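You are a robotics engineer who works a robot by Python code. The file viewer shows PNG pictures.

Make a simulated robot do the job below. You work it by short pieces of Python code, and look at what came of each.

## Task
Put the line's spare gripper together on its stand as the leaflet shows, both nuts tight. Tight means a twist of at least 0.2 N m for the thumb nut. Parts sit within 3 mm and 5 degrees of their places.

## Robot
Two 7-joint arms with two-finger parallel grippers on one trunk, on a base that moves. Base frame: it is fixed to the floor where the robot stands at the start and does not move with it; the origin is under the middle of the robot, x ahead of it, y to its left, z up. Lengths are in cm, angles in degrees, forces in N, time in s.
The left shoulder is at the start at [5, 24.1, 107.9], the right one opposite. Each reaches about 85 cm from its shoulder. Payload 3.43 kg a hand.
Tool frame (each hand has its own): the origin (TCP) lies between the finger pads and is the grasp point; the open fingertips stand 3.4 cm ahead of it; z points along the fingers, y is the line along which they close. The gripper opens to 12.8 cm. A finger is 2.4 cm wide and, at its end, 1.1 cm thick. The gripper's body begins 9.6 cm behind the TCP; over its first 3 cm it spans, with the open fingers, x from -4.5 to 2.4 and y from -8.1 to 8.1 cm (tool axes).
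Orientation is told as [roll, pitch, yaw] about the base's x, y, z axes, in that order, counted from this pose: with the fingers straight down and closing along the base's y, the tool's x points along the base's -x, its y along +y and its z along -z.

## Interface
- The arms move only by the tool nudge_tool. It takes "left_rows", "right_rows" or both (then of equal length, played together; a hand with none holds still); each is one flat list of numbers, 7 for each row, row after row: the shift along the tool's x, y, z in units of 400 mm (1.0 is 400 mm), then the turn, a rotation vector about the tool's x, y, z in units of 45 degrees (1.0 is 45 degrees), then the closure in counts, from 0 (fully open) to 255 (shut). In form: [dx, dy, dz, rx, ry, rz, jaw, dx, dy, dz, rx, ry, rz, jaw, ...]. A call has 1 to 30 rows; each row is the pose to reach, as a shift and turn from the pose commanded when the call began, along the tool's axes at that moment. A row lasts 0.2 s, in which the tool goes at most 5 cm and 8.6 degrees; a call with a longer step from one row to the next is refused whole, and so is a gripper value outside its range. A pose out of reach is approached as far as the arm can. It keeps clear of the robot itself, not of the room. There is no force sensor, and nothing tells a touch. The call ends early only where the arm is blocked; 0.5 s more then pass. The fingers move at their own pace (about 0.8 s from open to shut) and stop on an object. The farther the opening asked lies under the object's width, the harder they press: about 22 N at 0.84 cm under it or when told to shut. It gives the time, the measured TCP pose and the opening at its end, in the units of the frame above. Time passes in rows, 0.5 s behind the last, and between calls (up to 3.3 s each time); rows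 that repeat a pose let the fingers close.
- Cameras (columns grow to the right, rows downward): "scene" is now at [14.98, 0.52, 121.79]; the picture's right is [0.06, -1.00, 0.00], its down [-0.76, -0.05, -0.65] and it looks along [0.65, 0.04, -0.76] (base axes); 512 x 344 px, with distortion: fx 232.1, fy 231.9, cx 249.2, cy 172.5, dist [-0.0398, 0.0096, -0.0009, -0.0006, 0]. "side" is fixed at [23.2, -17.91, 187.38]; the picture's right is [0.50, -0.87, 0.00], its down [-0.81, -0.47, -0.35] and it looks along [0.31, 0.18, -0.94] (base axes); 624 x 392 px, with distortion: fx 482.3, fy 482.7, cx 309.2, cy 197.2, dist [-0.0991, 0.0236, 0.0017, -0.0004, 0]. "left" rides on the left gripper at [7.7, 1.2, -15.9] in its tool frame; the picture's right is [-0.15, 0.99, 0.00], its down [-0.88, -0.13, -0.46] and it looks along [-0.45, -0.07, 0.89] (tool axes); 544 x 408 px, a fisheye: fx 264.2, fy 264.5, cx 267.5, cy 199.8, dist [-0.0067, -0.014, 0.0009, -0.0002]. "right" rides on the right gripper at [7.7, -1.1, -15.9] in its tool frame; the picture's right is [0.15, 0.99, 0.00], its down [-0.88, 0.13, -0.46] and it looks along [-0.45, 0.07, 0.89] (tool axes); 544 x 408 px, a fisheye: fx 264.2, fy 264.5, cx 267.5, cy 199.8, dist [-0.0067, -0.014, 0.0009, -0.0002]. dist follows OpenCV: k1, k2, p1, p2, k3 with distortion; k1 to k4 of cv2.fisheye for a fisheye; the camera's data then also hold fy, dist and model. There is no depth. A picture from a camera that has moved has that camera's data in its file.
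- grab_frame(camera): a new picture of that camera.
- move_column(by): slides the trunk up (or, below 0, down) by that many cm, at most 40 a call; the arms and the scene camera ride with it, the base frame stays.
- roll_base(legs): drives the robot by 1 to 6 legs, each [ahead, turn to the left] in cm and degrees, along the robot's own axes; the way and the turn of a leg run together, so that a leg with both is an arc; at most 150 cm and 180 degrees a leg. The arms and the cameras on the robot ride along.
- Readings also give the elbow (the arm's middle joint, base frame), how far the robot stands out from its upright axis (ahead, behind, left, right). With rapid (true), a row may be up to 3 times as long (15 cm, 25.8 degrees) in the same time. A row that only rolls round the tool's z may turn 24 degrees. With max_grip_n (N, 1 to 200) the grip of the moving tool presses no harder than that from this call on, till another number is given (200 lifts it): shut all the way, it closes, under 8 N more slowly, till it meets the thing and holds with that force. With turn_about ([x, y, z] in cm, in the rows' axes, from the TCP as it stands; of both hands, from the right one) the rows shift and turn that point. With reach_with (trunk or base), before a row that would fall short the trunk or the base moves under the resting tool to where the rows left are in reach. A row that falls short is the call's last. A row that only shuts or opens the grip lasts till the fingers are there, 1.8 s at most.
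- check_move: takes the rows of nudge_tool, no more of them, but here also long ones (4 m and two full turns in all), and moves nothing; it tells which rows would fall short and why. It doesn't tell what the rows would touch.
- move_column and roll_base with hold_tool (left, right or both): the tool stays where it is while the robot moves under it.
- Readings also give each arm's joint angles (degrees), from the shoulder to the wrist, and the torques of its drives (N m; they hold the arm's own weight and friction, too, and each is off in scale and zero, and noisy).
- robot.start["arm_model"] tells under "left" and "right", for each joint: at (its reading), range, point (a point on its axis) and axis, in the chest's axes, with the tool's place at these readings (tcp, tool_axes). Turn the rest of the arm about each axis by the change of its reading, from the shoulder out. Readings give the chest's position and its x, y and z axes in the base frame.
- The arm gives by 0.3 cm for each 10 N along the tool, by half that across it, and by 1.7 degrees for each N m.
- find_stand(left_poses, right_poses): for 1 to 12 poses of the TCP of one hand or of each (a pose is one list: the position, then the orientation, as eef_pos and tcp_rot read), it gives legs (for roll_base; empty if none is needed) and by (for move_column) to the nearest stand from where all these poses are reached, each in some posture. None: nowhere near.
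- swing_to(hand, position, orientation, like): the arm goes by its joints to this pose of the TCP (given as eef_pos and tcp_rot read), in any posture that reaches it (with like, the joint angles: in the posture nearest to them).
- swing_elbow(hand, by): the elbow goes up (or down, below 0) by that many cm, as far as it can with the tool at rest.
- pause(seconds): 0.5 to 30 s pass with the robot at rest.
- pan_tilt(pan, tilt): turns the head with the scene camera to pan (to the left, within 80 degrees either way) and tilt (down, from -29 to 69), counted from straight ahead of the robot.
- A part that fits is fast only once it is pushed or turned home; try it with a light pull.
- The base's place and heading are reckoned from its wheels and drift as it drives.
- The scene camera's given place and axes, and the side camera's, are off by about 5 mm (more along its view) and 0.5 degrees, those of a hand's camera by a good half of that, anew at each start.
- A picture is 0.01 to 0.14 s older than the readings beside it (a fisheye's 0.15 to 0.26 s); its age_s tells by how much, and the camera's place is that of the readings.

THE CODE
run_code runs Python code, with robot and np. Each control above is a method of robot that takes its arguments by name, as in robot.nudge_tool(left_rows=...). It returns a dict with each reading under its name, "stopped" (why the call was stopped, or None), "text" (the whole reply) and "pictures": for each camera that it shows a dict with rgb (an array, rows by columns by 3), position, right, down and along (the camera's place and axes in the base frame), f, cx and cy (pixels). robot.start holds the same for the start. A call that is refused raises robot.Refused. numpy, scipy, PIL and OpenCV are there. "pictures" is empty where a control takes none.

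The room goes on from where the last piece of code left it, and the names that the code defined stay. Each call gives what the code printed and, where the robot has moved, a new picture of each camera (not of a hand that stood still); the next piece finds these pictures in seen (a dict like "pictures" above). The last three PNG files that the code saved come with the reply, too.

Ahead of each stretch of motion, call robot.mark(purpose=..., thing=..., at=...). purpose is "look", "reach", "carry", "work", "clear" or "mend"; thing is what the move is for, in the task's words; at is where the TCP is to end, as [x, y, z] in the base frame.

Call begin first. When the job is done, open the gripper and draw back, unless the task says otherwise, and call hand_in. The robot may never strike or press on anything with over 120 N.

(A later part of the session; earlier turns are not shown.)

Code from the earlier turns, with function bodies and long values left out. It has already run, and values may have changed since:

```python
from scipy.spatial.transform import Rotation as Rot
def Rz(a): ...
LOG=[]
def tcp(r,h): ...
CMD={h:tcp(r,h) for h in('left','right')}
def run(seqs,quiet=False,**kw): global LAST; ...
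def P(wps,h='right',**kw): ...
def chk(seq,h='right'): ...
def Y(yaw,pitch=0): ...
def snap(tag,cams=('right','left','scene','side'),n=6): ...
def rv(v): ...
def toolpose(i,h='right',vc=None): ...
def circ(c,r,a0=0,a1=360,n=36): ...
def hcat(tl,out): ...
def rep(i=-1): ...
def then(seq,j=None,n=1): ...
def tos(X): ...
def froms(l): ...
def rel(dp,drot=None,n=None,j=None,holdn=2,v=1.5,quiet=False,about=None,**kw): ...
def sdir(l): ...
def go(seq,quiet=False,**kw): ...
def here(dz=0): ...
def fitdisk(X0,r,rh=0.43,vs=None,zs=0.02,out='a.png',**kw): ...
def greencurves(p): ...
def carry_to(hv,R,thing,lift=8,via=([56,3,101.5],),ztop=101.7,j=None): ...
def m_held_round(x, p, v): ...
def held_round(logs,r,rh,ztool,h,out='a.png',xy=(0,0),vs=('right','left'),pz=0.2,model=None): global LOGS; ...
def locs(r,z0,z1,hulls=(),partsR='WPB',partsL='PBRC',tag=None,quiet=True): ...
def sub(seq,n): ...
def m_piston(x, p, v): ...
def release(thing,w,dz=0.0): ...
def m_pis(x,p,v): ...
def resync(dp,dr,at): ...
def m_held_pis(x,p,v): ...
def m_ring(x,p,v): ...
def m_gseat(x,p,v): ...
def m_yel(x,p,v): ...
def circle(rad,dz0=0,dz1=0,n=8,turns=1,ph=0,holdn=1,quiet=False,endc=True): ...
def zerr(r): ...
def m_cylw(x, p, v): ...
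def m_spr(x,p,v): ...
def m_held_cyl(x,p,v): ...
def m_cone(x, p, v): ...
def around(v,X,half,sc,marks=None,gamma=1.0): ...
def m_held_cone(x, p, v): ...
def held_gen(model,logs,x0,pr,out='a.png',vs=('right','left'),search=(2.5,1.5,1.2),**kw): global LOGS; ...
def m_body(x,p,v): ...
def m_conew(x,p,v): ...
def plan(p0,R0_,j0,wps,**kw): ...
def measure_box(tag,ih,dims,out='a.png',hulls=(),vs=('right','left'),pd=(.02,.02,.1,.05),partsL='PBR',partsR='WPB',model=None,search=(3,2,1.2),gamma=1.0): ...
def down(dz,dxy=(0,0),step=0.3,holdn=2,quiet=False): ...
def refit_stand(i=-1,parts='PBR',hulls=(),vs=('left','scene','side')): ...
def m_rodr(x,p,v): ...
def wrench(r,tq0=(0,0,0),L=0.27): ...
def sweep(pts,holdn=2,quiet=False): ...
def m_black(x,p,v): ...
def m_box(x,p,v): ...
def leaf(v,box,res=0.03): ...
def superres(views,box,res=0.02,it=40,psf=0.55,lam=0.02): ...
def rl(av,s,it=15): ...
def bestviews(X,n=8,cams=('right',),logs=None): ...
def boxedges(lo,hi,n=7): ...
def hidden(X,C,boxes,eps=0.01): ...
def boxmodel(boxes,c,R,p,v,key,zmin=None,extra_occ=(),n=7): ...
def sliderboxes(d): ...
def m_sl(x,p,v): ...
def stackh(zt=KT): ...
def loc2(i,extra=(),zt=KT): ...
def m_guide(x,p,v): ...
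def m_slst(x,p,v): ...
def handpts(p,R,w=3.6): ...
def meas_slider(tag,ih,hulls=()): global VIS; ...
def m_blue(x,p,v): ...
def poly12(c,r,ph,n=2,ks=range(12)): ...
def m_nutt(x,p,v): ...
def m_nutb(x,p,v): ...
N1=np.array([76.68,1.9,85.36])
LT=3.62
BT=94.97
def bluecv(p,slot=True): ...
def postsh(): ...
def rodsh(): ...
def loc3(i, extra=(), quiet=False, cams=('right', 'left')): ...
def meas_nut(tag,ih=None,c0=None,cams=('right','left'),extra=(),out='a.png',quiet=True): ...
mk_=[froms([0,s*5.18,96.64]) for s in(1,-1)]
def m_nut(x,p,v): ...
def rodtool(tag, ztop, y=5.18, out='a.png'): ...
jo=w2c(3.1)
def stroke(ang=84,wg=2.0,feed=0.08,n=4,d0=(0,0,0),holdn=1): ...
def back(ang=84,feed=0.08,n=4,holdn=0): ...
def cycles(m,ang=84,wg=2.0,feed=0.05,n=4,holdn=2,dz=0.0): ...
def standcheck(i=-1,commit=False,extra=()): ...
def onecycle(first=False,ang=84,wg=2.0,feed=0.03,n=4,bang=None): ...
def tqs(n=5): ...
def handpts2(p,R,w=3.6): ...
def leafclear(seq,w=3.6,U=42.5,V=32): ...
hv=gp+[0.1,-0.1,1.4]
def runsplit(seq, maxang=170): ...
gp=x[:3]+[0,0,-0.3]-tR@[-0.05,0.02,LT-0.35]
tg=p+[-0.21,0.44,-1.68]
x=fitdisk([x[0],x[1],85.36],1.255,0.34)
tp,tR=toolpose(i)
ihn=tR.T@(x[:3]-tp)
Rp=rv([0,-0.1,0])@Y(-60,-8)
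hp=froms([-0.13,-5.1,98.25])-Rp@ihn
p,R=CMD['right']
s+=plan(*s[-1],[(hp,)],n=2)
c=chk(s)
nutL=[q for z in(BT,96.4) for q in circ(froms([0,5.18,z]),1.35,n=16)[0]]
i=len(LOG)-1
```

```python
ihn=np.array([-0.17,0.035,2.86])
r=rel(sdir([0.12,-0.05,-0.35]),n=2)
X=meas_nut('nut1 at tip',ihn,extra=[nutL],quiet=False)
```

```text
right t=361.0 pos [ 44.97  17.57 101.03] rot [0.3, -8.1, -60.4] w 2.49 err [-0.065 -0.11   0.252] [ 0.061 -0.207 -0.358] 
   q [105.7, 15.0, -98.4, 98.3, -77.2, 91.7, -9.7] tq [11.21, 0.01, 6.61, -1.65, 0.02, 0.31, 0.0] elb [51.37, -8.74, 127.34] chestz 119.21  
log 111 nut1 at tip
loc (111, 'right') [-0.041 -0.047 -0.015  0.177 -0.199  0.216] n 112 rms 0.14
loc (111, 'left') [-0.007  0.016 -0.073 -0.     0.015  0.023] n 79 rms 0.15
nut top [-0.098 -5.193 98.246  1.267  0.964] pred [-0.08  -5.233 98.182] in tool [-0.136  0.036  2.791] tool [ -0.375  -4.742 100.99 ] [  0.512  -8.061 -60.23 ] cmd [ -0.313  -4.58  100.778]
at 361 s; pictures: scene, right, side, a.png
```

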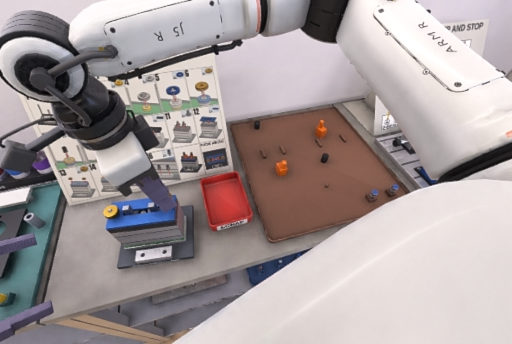

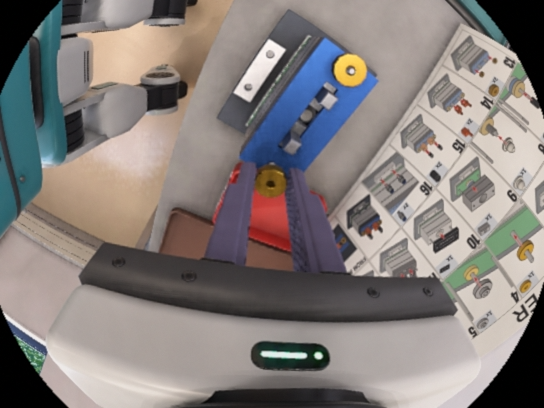

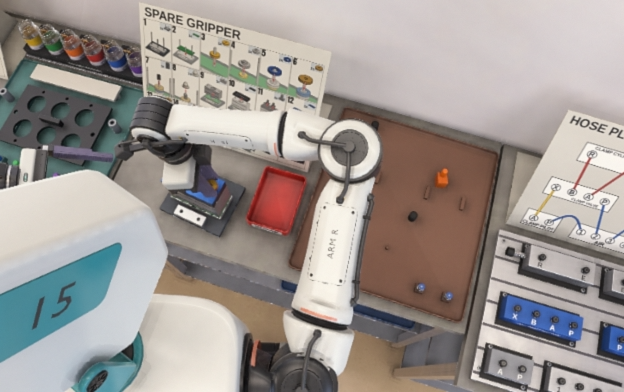

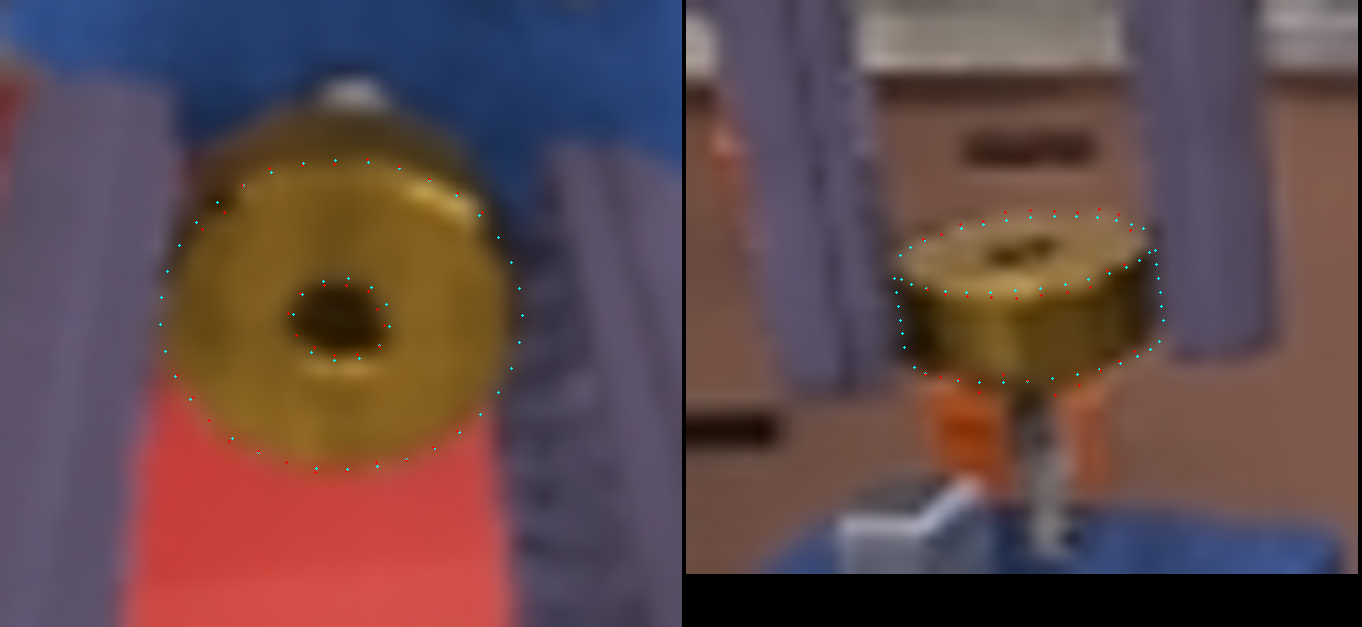

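```python
r=down(0.55,dxy=(0.09,0.01),step=0.18);e=zerr(r);print(e)
if e<0.42:
    r=down(0.95,step=0.19);print(zerr(r))
ihn=np.array([-0.14,0.035,2.81])
X=meas_nut('nut1 on rod',ihn,extra=[nutL],quiet=False)
```

```text
right t=362.3 pos [ 45.1   17.57 100.89] rot [0.3, -8.1, -60.4] w 2.49 err [-0.024 -0.127  0.662] [ 0.061 -0.207 -0.358] 
   q [105.4, 15.0, -98.5, 98.0, -77.5, 91.6, -10.0] tq [9.09, -0.32, 4.64, -1.37, -0.09, -0.25, 0.03] elb [51.59, -8.46, 127.0] chestz 119.22  
0.6615610772455796
log 112 nut1 on rod
loc (112, 'right') [ 0.027 -0.099 -0.025  0.095 -0.207  0.167] n 115 rms 0.14
loc (112, 'left') [-0.027  0.019 -0.072 -0.003 -0.003  0.033] n 81 rms 0.16
nut top [ 0.146 -5.174 98.048  1.263  0.885] pred [ 0.136 -5.164 98.055] in tool [-0.152  0.04   2.819] tool [ -0.144  -4.705 100.817] [  0.534  -8.095 -60.286] cmd [ -0.223  -4.57  100.228]
at 362 s; pictures: scene, side, a.png
```

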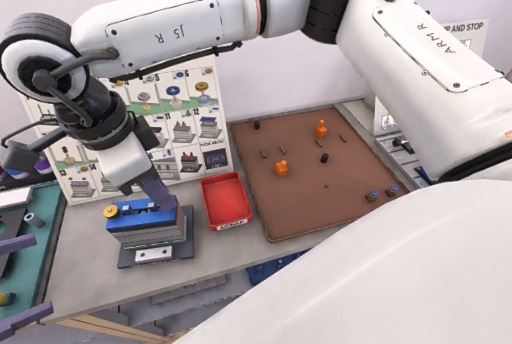

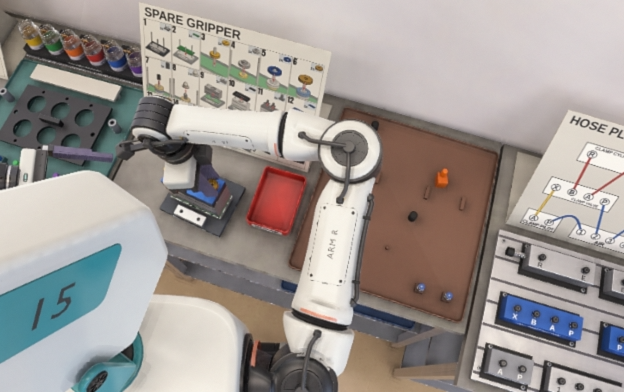

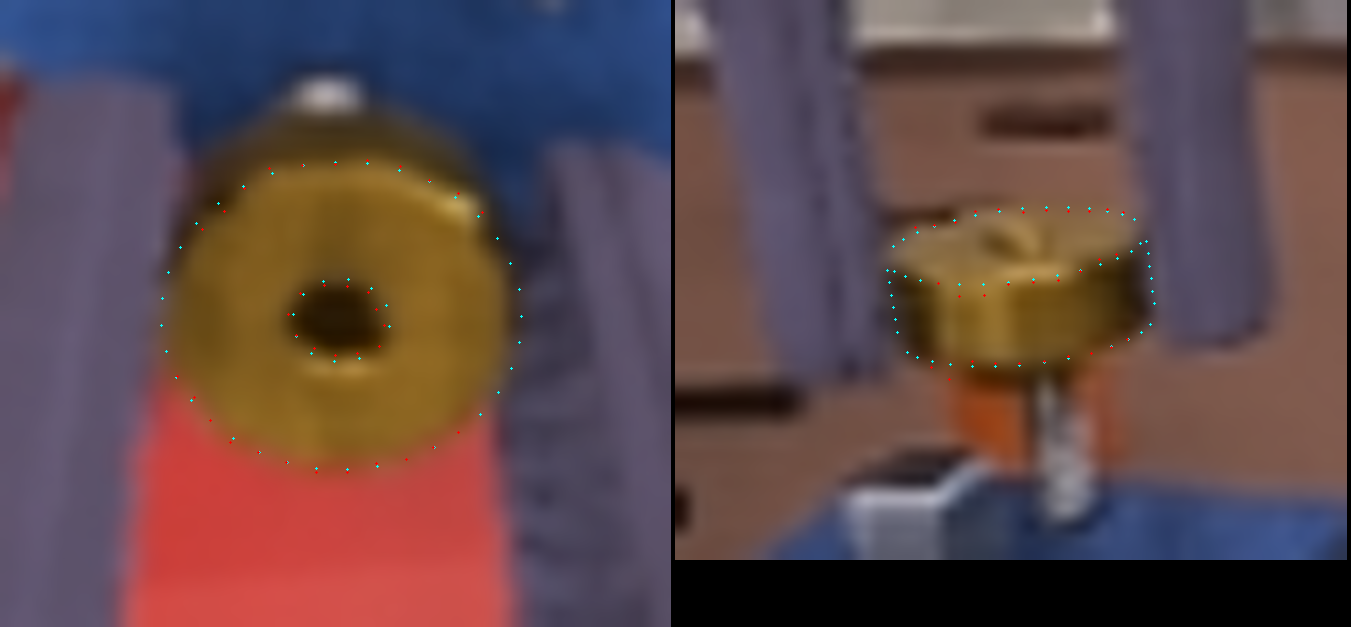

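```python
r=sweep([(0,0,0.3),(-0.07,0,0.3),(-0.14,0,0.3),(-0.14,0,0.15),(-0.14,0,0.0)]);print(zerr(r))
X=meas_nut('nut1 on rod2',ihn,extra=[nutL],quiet=False)
```

```text
right t=363.8 pos [ 44.97  17.5  100.61] rot [0.3, -8.1, -60.3] w 2.49 err [-0.014 -0.186  0.382] [ 0.061 -0.207 -0.258] 
   q [105.2, 14.9, -98.7, 98.5, -77.7, 91.3, -9.5] tq [10.38, 0.84, 6.44, -1.42, 0.02, 0.12, 0.0] elb [51.72, -8.54, 127.17] chestz 119.21  
0.3815610772455784
log 113 nut1 on rod2
loc (113, 'right') [ 0.005 -0.004 -0.035  0.102 -0.197  0.182] n 110 rms 0.13
loc (113, 'left') [-0.002 -0.004 -0.091  0.013 -0.006  0.011] n 80 rms 0.15
nut top [-0.04  -5.182 97.75   1.269  0.956] pred [-0.048 -5.156 97.786] in tool [-0.162  0.032  2.849] tool [ -0.327  -4.696 100.547] [  0.463  -8.101 -60.177] cmd [ -0.363  -4.57  100.228]
at 364 s; pictures: scene, side, a.png
```

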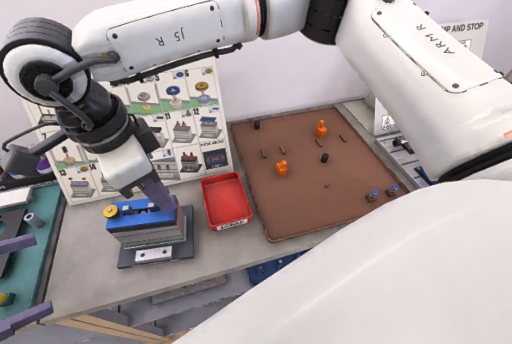

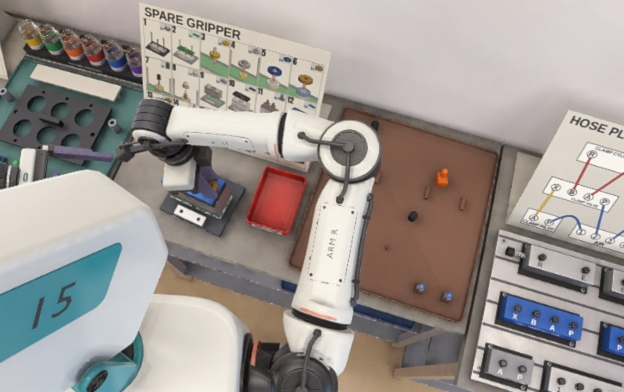

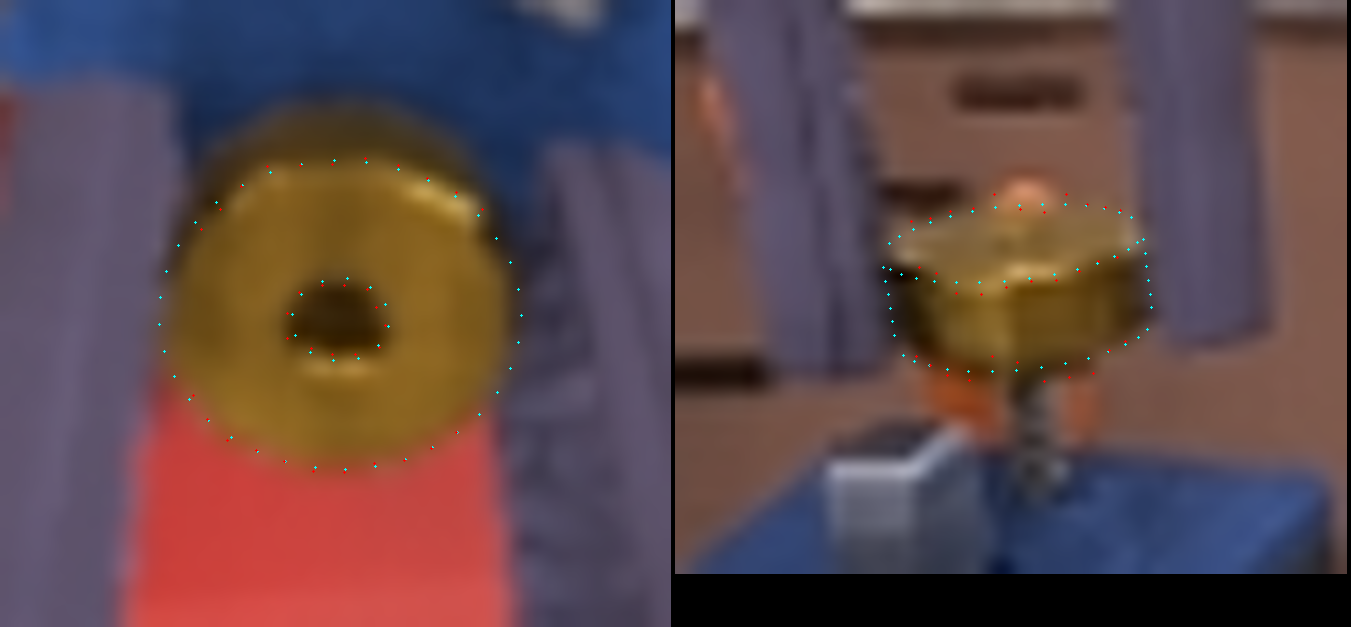

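```python
r=down(1.05,step=0.2,holdn=1);e=zerr(r);print(e)
X=meas_nut('nut1 on thread',ihn,extra=[nutL])
assert e<0.65
robot.mark(purpose="work",thing="thumb nut",at=list(here(0.3)))
p,R=CMD['right'];c=p+R@(ihn+[0,0,0.3]);s=[]
for k in range(1,7):
    Rk=Rz(-7*k);s.append((c+Rk@(p-c)+[0,0,-0.02*k],Rk@R,255))
r=go(then(s,n=2));print(zerr(r))
X=meas_nut('nut1 started',ihn,extra=[nutL],out='b.png')
```

```text
right t=365.2 pos [45.17 17.44 99.56] rot [0.4, -8.1, -60.3] w 2.49 err [ 0.186 -0.246  0.382] [ 0.111 -0.293 -0.244] 
   q [104.2, 14.8, -99.4, 98.6, -78.8, 90.6, -9.3] tq [9.54, -0.45, 6.17, -0.54, 0.34, -0.52, 0.07] elb [51.99, -8.13, 126.61] chestz 119.21  
0.3815610772455784
log 114 nut1 on thread
nut top [-0.018 -5.168 96.796  1.258  0.934] pred [ 0.007 -5.186 96.738] in tool [-0.121  0.02   2.749] tool [-0.267 -4.722 99.5  ] [  0.35   -8.147 -60.168] cmd [-0.363 -4.57  99.178]
right t=366.9 pos [45.4  17.67 99.53] rot [0.3, -8.1, -102.6] w 2.49 err [ 0.014 -0.108  0.472] [-0.094 -0.195 -0.558] 
   q [105.4, 15.0, -101.7, 93.8, -72.0, 89.0, 27.0] tq [10.0, -0.12, 5.71, -1.25, -0.15, -1.09, 0.04] elb [51.62, -8.76, 126.67] chestz 119.17  
0.47156107724558183
log 115 nut1 started
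nut top [ 0.029 -5.118 96.916  1.234  0.947] pred [ 0.035 -5.175 96.807] in tool [-0.103  0.013  2.695] tool [ 0.151 -4.656 99.57 ] [   0.142   -8.012 -102.259] cmd [ 0.045 -4.512 99.058]
at 367 s; pictures: scene, right, side, a.png, b.png
```

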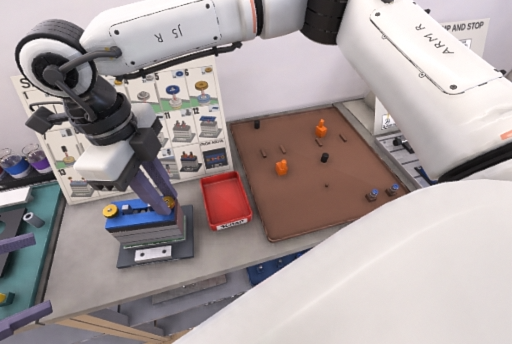

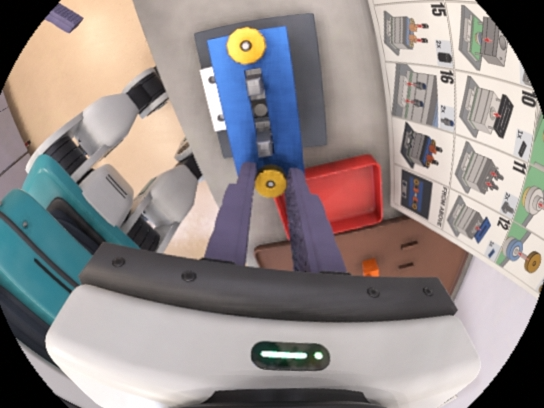

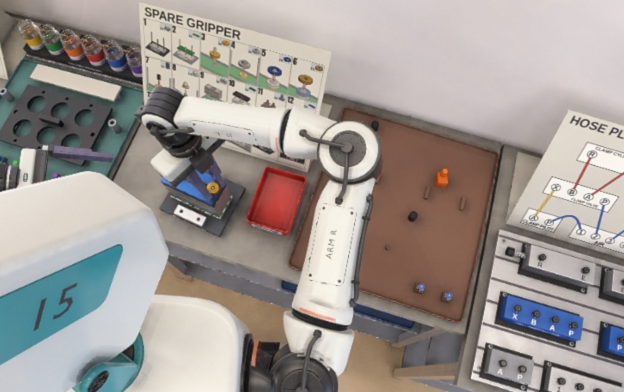

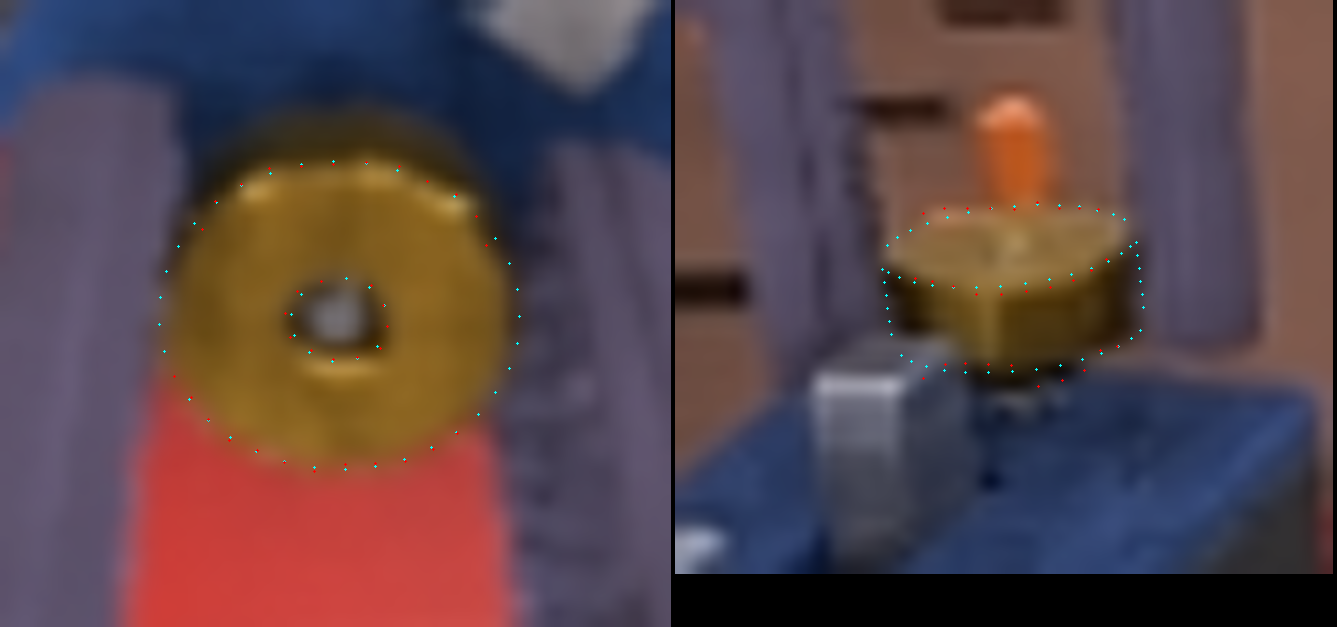

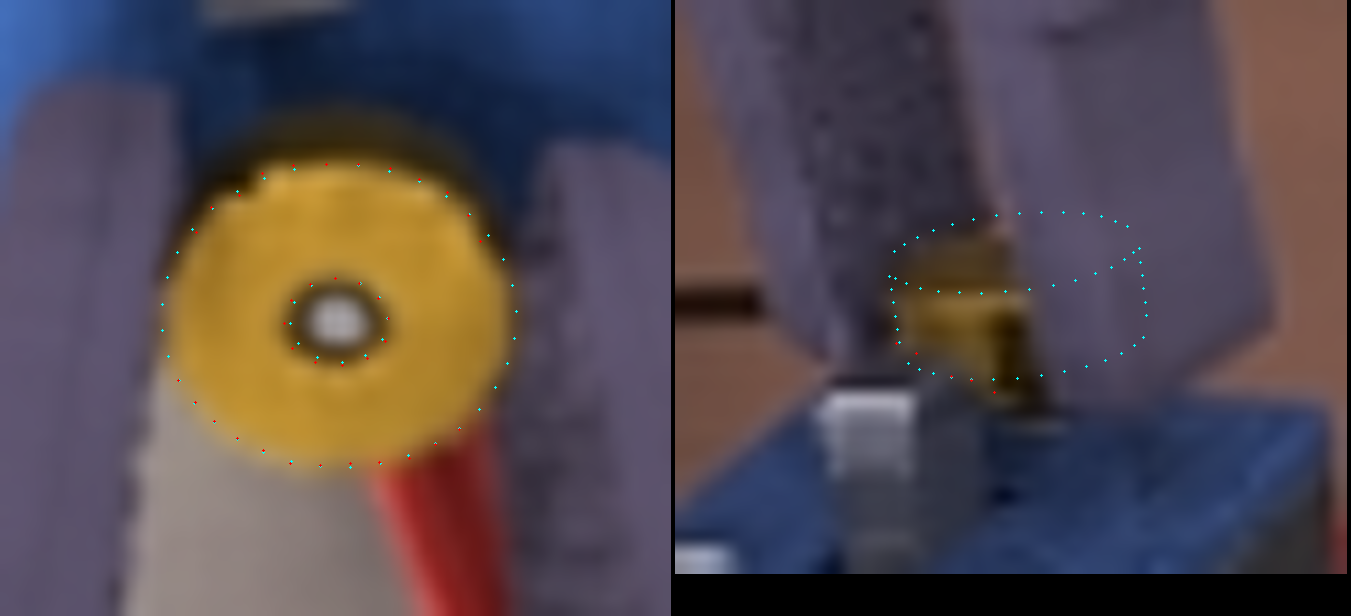

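```python
from scipy.spatial.transform import Slerp
p,R=CMD['right'];R1=rv([0,-0.2,0])@Y(-43);p1=froms([-0.15,-5.04,98.65]);t=np.array([0,0,3.0])
a=p+R@t+[0,0,0.12];b=p1+R1@t;sl=Slerp([0,1],Rot.from_matrix([R,R1]));s=[(p+[0,0,0.12],R,255),(p+[0,0,0.12],R,jo)]
for k in np.linspace(0,1,9)[1:]:
    Rk=sl(k).as_matrix();s.append((a+(b-a)*min(1,1.5*k)-Rk@t,Rk,jo))
r=go(then(s,n=2))
X=meas_nut('nut1 ready',c0=[0,-5.18,96.79],extra=[nutL],quiet=False)
```

```text
right t=369.6 pos [45.28 17.1  98.97] rot [0.6, -0.1, -43.1] w 3.1 err [ 0.044 -0.135  0.32 ] [ 0.37  -0.283 -0.099] 
   q [102.2, 22.2, -97.3, 103.9, -80.2, 84.6, -27.8] tq [10.32, -0.25, 6.43, -1.4, 0.05, 0.05, 0.05] elb [52.8, -12.08, 124.77] chestz 118.84  
log 116 nut1 ready
loc (116, 'right') [-0.046 -0.099  0.003  0.054 -0.268  0.075] n 104 rms 0.12
loc (116, 'left') [-0.035 -0.006 -0.105 -0.017  0.015  0.045] n 77 rms 0.20
nut top [-0.03  -5.184 96.78   1.256  0.908] pred [ 0.   -5.18 96.79] in tool [-0.043  0.097  2.134] tool [-0.16  -5.23  98.912] [  0.823  -0.278 -43.096] cmd [-0.15 -5.04 98.65]
at 370 s; pictures: scene, right, side, a.png
```

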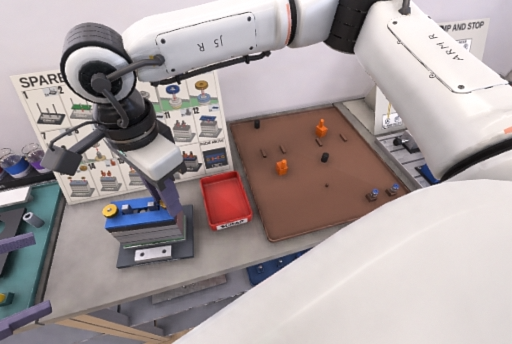

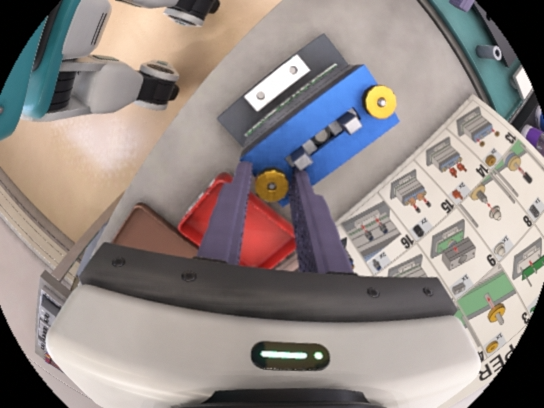

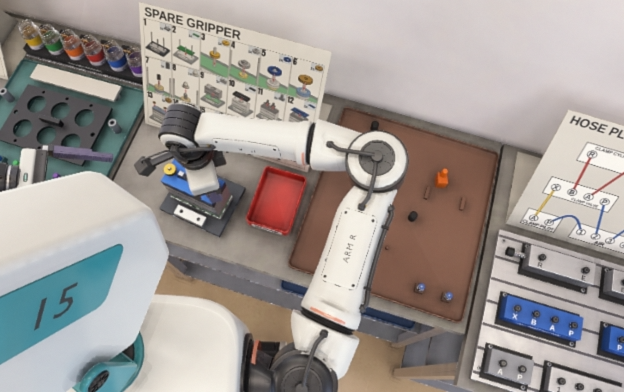

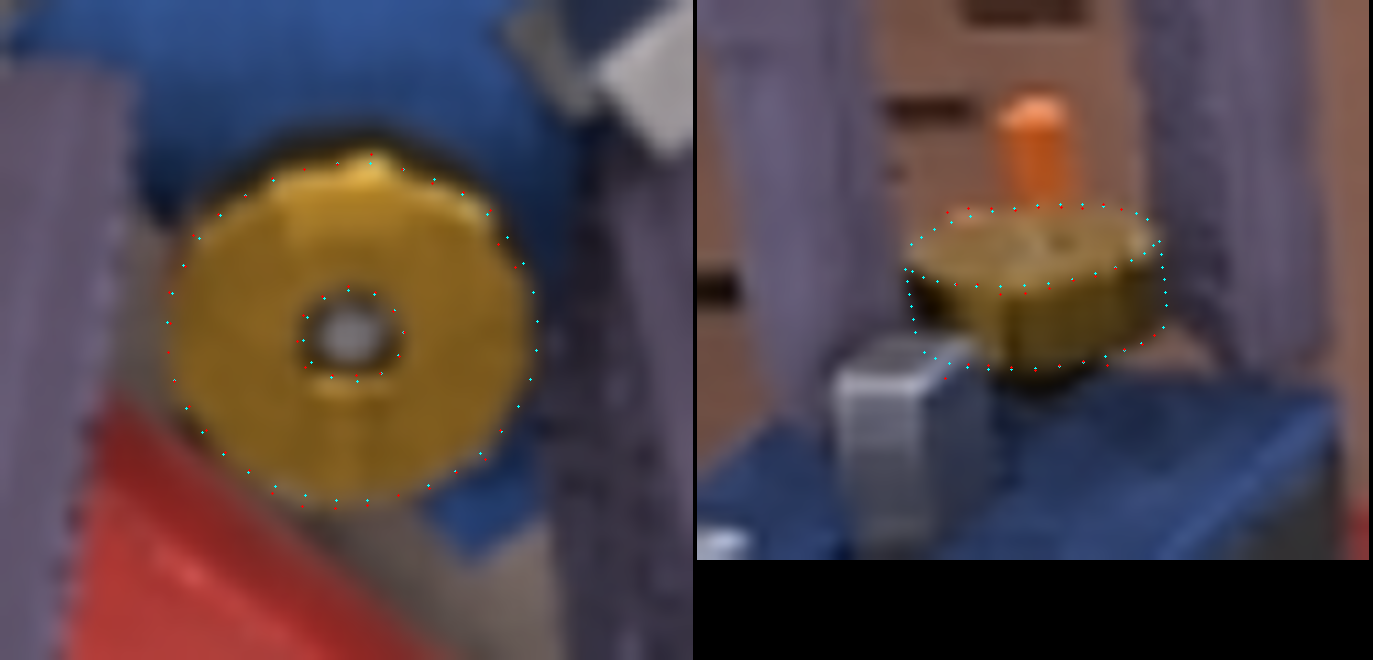

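```python
robot.mark(purpose="work",thing="thumb nut",at=list(here(0.25)))
resync(CMD['right'][1]@[0,0.05,0],[0,0,0],here(0))
z0=96.78
for k in range(2):
    r=cycles(6,feed=0.03,holdn=0)
    X=meas_nut('nut1 after %d'%(6+6*k),c0=[0,-5.18,z0-0.15*(k+1)],extra=[nutL])
    if abs(X[2]-(z0-0.15*(k+1)))>0.07: break
standcheck()
```

```text
right t=389.2 pos [45.36 17.14 99.08] rot [0.4, -0.4, -43.4] w 3.12 err [ 0.09  -0.132  0.43 ] [ 0.018 -0.365 -0.399] 
   q [101.5, 21.9, -97.0, 103.6, -80.8, 85.1, -27.5] tq [11.02, 0.55, 6.4, -0.92, -0.05, 0.01, -0.01] elb [52.93, -12.16, 125.02] chestz 119.21  
log 117 nut1 after 6
nut top [-0.044 -5.192 96.671  1.257  0.912] pred [ 0.   -5.18 96.63] in tool [-0.023  0.029  2.259] tool [-0.113 -5.201 98.93 ] [  0.706  -0.407 -43.344] cmd [-0.113 -5.006 98.65 ]
right t=408.8 pos [45.25 17.39 99.06] rot [0.3, -0.3, -43.3] w 3.13 err [-0.02   0.118  0.41 ] [ 0.014 -0.224 -0.299] 
   q [100.6, 21.9, -96.0, 103.5, -81.2, 85.8, -27.7] tq [10.35, -0.4, 6.64, -1.33, 0.03, 0.04, 0.05] elb [53.42, -11.79, 124.69] chestz 119.29  
log 118 nut1 after 12
nut top [-0.009 -5.184 96.48   1.252  0.872] pred [ 0.   -5.18 96.48] in tool [-0.129  0.091  2.482] tool [-0.185 -5.152 98.96 ] [  0.52   -0.217 -45.287] cmd [-0.113 -5.006 98.65 ]
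stand [44.975 22.258  4.738] change [ 0.014 -0.012 -0.085]
at 409 s; pictures: scene, side, a.png
```

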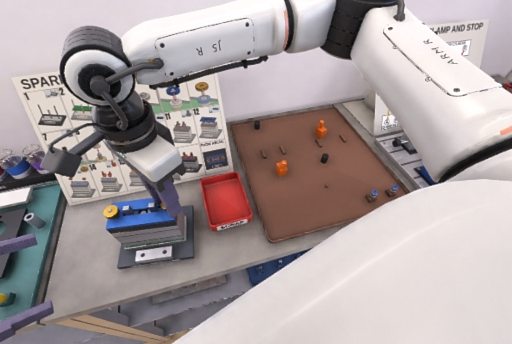

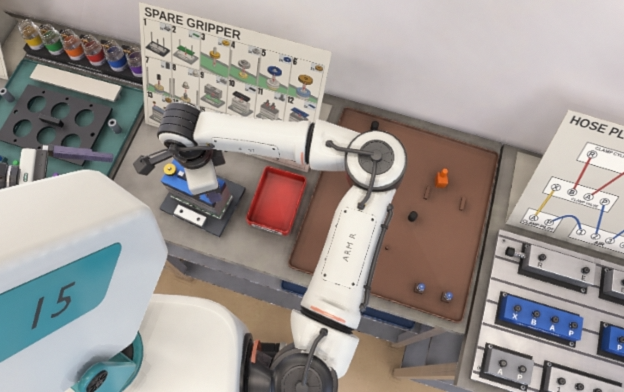

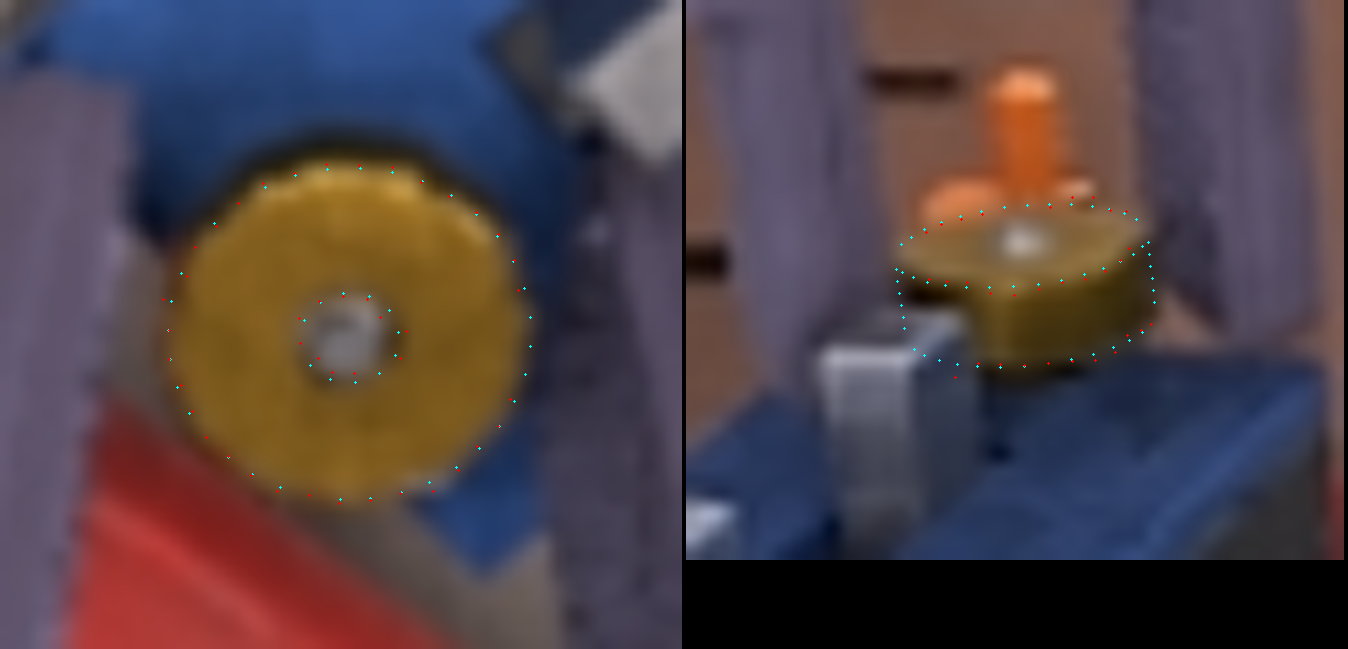

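```python
r=cycles(4,feed=0.03,holdn=0)
X=meas_nut('nut1 after 16',c0=[0,-5.18,96.38],extra=[nutL])
p,R=CMD['right']
r=run({'right':[(p,R,255)]},quiet=True);tot=0
while tot<80:
    t=r['right_joint torques'][6];st=10 if t<0.07 else (5 if t<0.2 else 3)
    st=min(st,84-tot);R=R@Rz(st);tot+=st;r=run({'right':[(p,R,255)]},quiet=True)
    print(tot,'tq',r['right_joint torques'][6],'w',r['right_gripper_width'],'yaw err %.2f'%np.degrees(Rot.from_matrix(tcp(r,'right')[1]@R.T).as_rotvec())[2])
    if r['right_joint torques'][6]>=0.30: break
snap('nut1 torque test');standcheck()
i=len(LOG)-1
hcat([around((i,'right'),froms([0,-5.18,96.3]),30,12),around((i,'left'),froms([0,-5.18,96.3]),24,14)],'b.png')
```

```text
right t=421.6 pos [45.24 17.01 98.89] rot [0.5, -0.4, -43.1] w 3.12 err [-0.03  -0.262  0.24 ] [ 0.092 -0.434 -0.098] 
   q [101.6, 22.0, -96.6, 103.7, -80.6, 85.6, -27.9] tq [10.56, -0.1, 6.61, -1.33, -0.01, 0.09, 0.07] elb [52.92, -12.15, 124.46] chestz 118.85  
log 119 nut1 after 16
nut top [-0.003 -5.225 96.359  1.258  0.872] pred [ 0.   -5.18 96.38] in tool [-0.078  0.102  2.467] tool [-0.164 -5.241 98.824] [  0.756  -0.306 -45.401] cmd [-0.113 -5.006 98.65 ]
10 tq 0.06 w 2.5 yaw err -0.60
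20 tq 0.06 w 2.5 yaw err -0.50
30 tq 0.01 w 2.5 yaw err -0.20
40 tq 0.1 w 2.5 yaw err -0.30
45 tq 0.1 w 2.5 yaw err -0.00
50 tq 0.07 w 2.5 yaw err -0.40
55 tq 0.11 w 2.5 yaw err -0.20
60 tq 0.12 w 2.5 yaw err -0.30
65 tq 0.08 w 2.47 yaw err -0.60
70 tq 0.14 w 2.47 yaw err -0.40
75 tq 0.16 w 2.46 yaw err -0.10
80 tq 0.17 w 2.46 yaw err -0.20
log 120 nut1 torque test
stand [44.977 22.268  4.708] change [ 0.016 -0.002 -0.116]
at 429 s; pictures: scene, right, side, a.png, b.png
```

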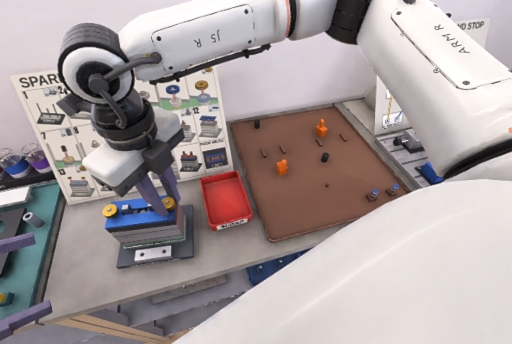

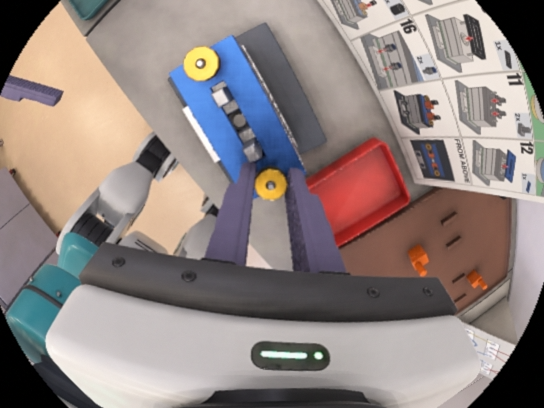

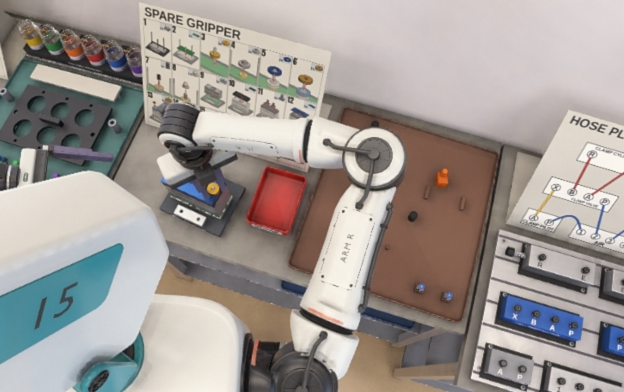

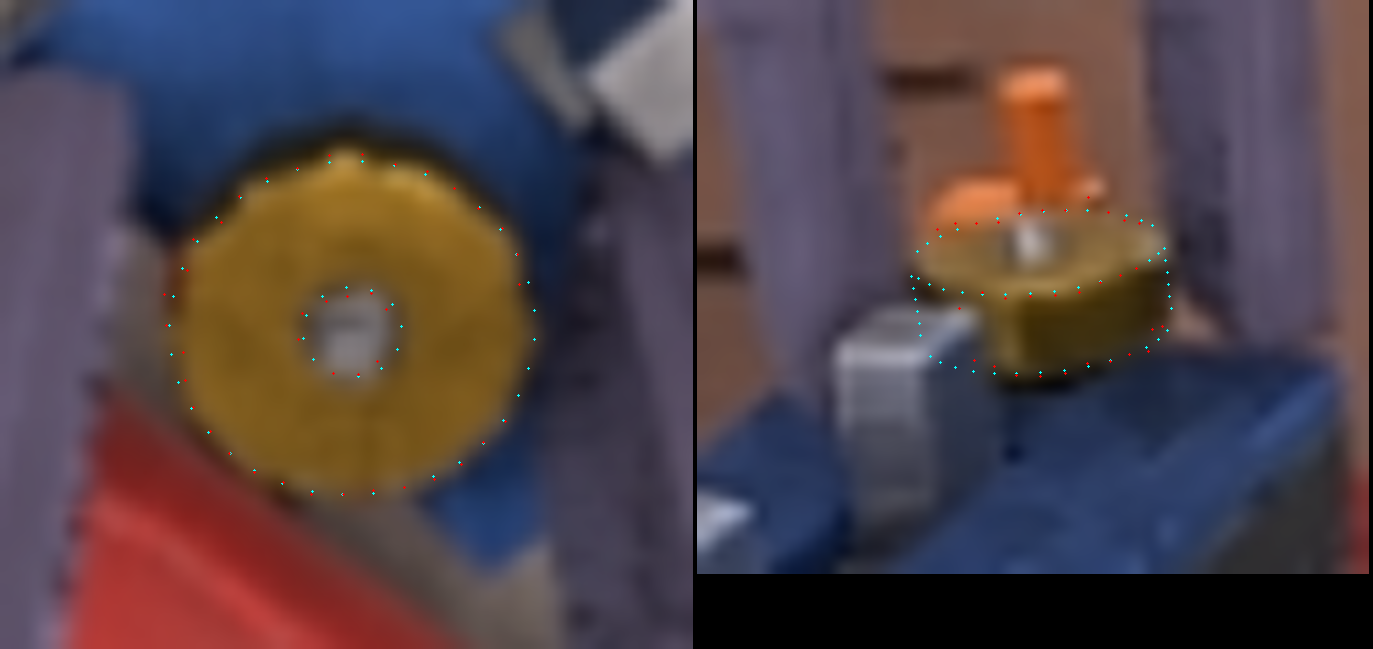

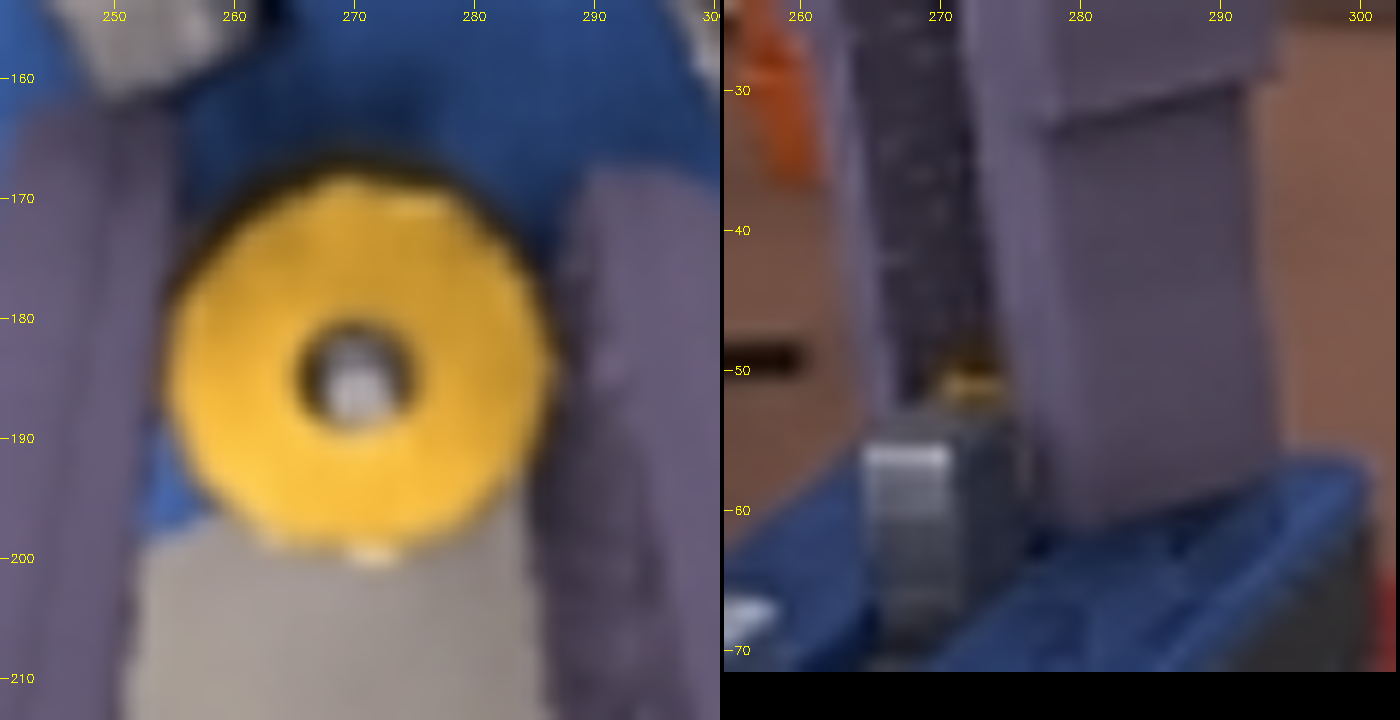

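```python
p,R=CMD['right'];s=[(p,R,jo)]+[(p,R@Rz(-80*k/4),jo) for k in range(1,5)];R=s[-1][1]
s+=[(p,R,255)]+[(p,R@Rz(a),255) for a in(15,30,40)];tot=40;R=s[-1][1]
r=run({'right':s},quiet=True);hist=[]
while True:
    t=r['right_joint torques'][6];hist.append(t)
    print(tot,'tq',t,'w',r['right_gripper_width'],'yaw err %.2f'%np.degrees(Rot.from_matrix(tcp(r,'right')[1]@R.T).as_rotvec())[2])
    if t>=0.33 or np.mean(hist[-2:])>=0.30 or tot>=84: break
    st=min(15 if t<0.25 else 10,84-tot);R=R@Rz(st);tot+=st;r=run({'right':[(p,R,255)]},quiet=True)
snap('nut1 torque test2');standcheck()
i=len(LOG)-1
hcat([around((i,'right'),froms([0,-5.18,96.3]),30,12),around((i,'left'),froms([0,-5.18,96.3]),24,14)],'b.png')
```

```text
40 tq 0.29 w 2.49 yaw err -0.10
50 tq 0.16 w 2.5 yaw err -0.10
65 tq 0.12 w 2.47 yaw err -0.50
80 tq 0.2 w 2.49 yaw err -0.20
84 tq 0.19 w 2.49 yaw err -0.10
log 121 nut1 torque test2
stand [44.977 22.279  4.786] change [ 0.015  0.009 -0.037]
at 435 s; pictures: scene, right, side, b.png
```

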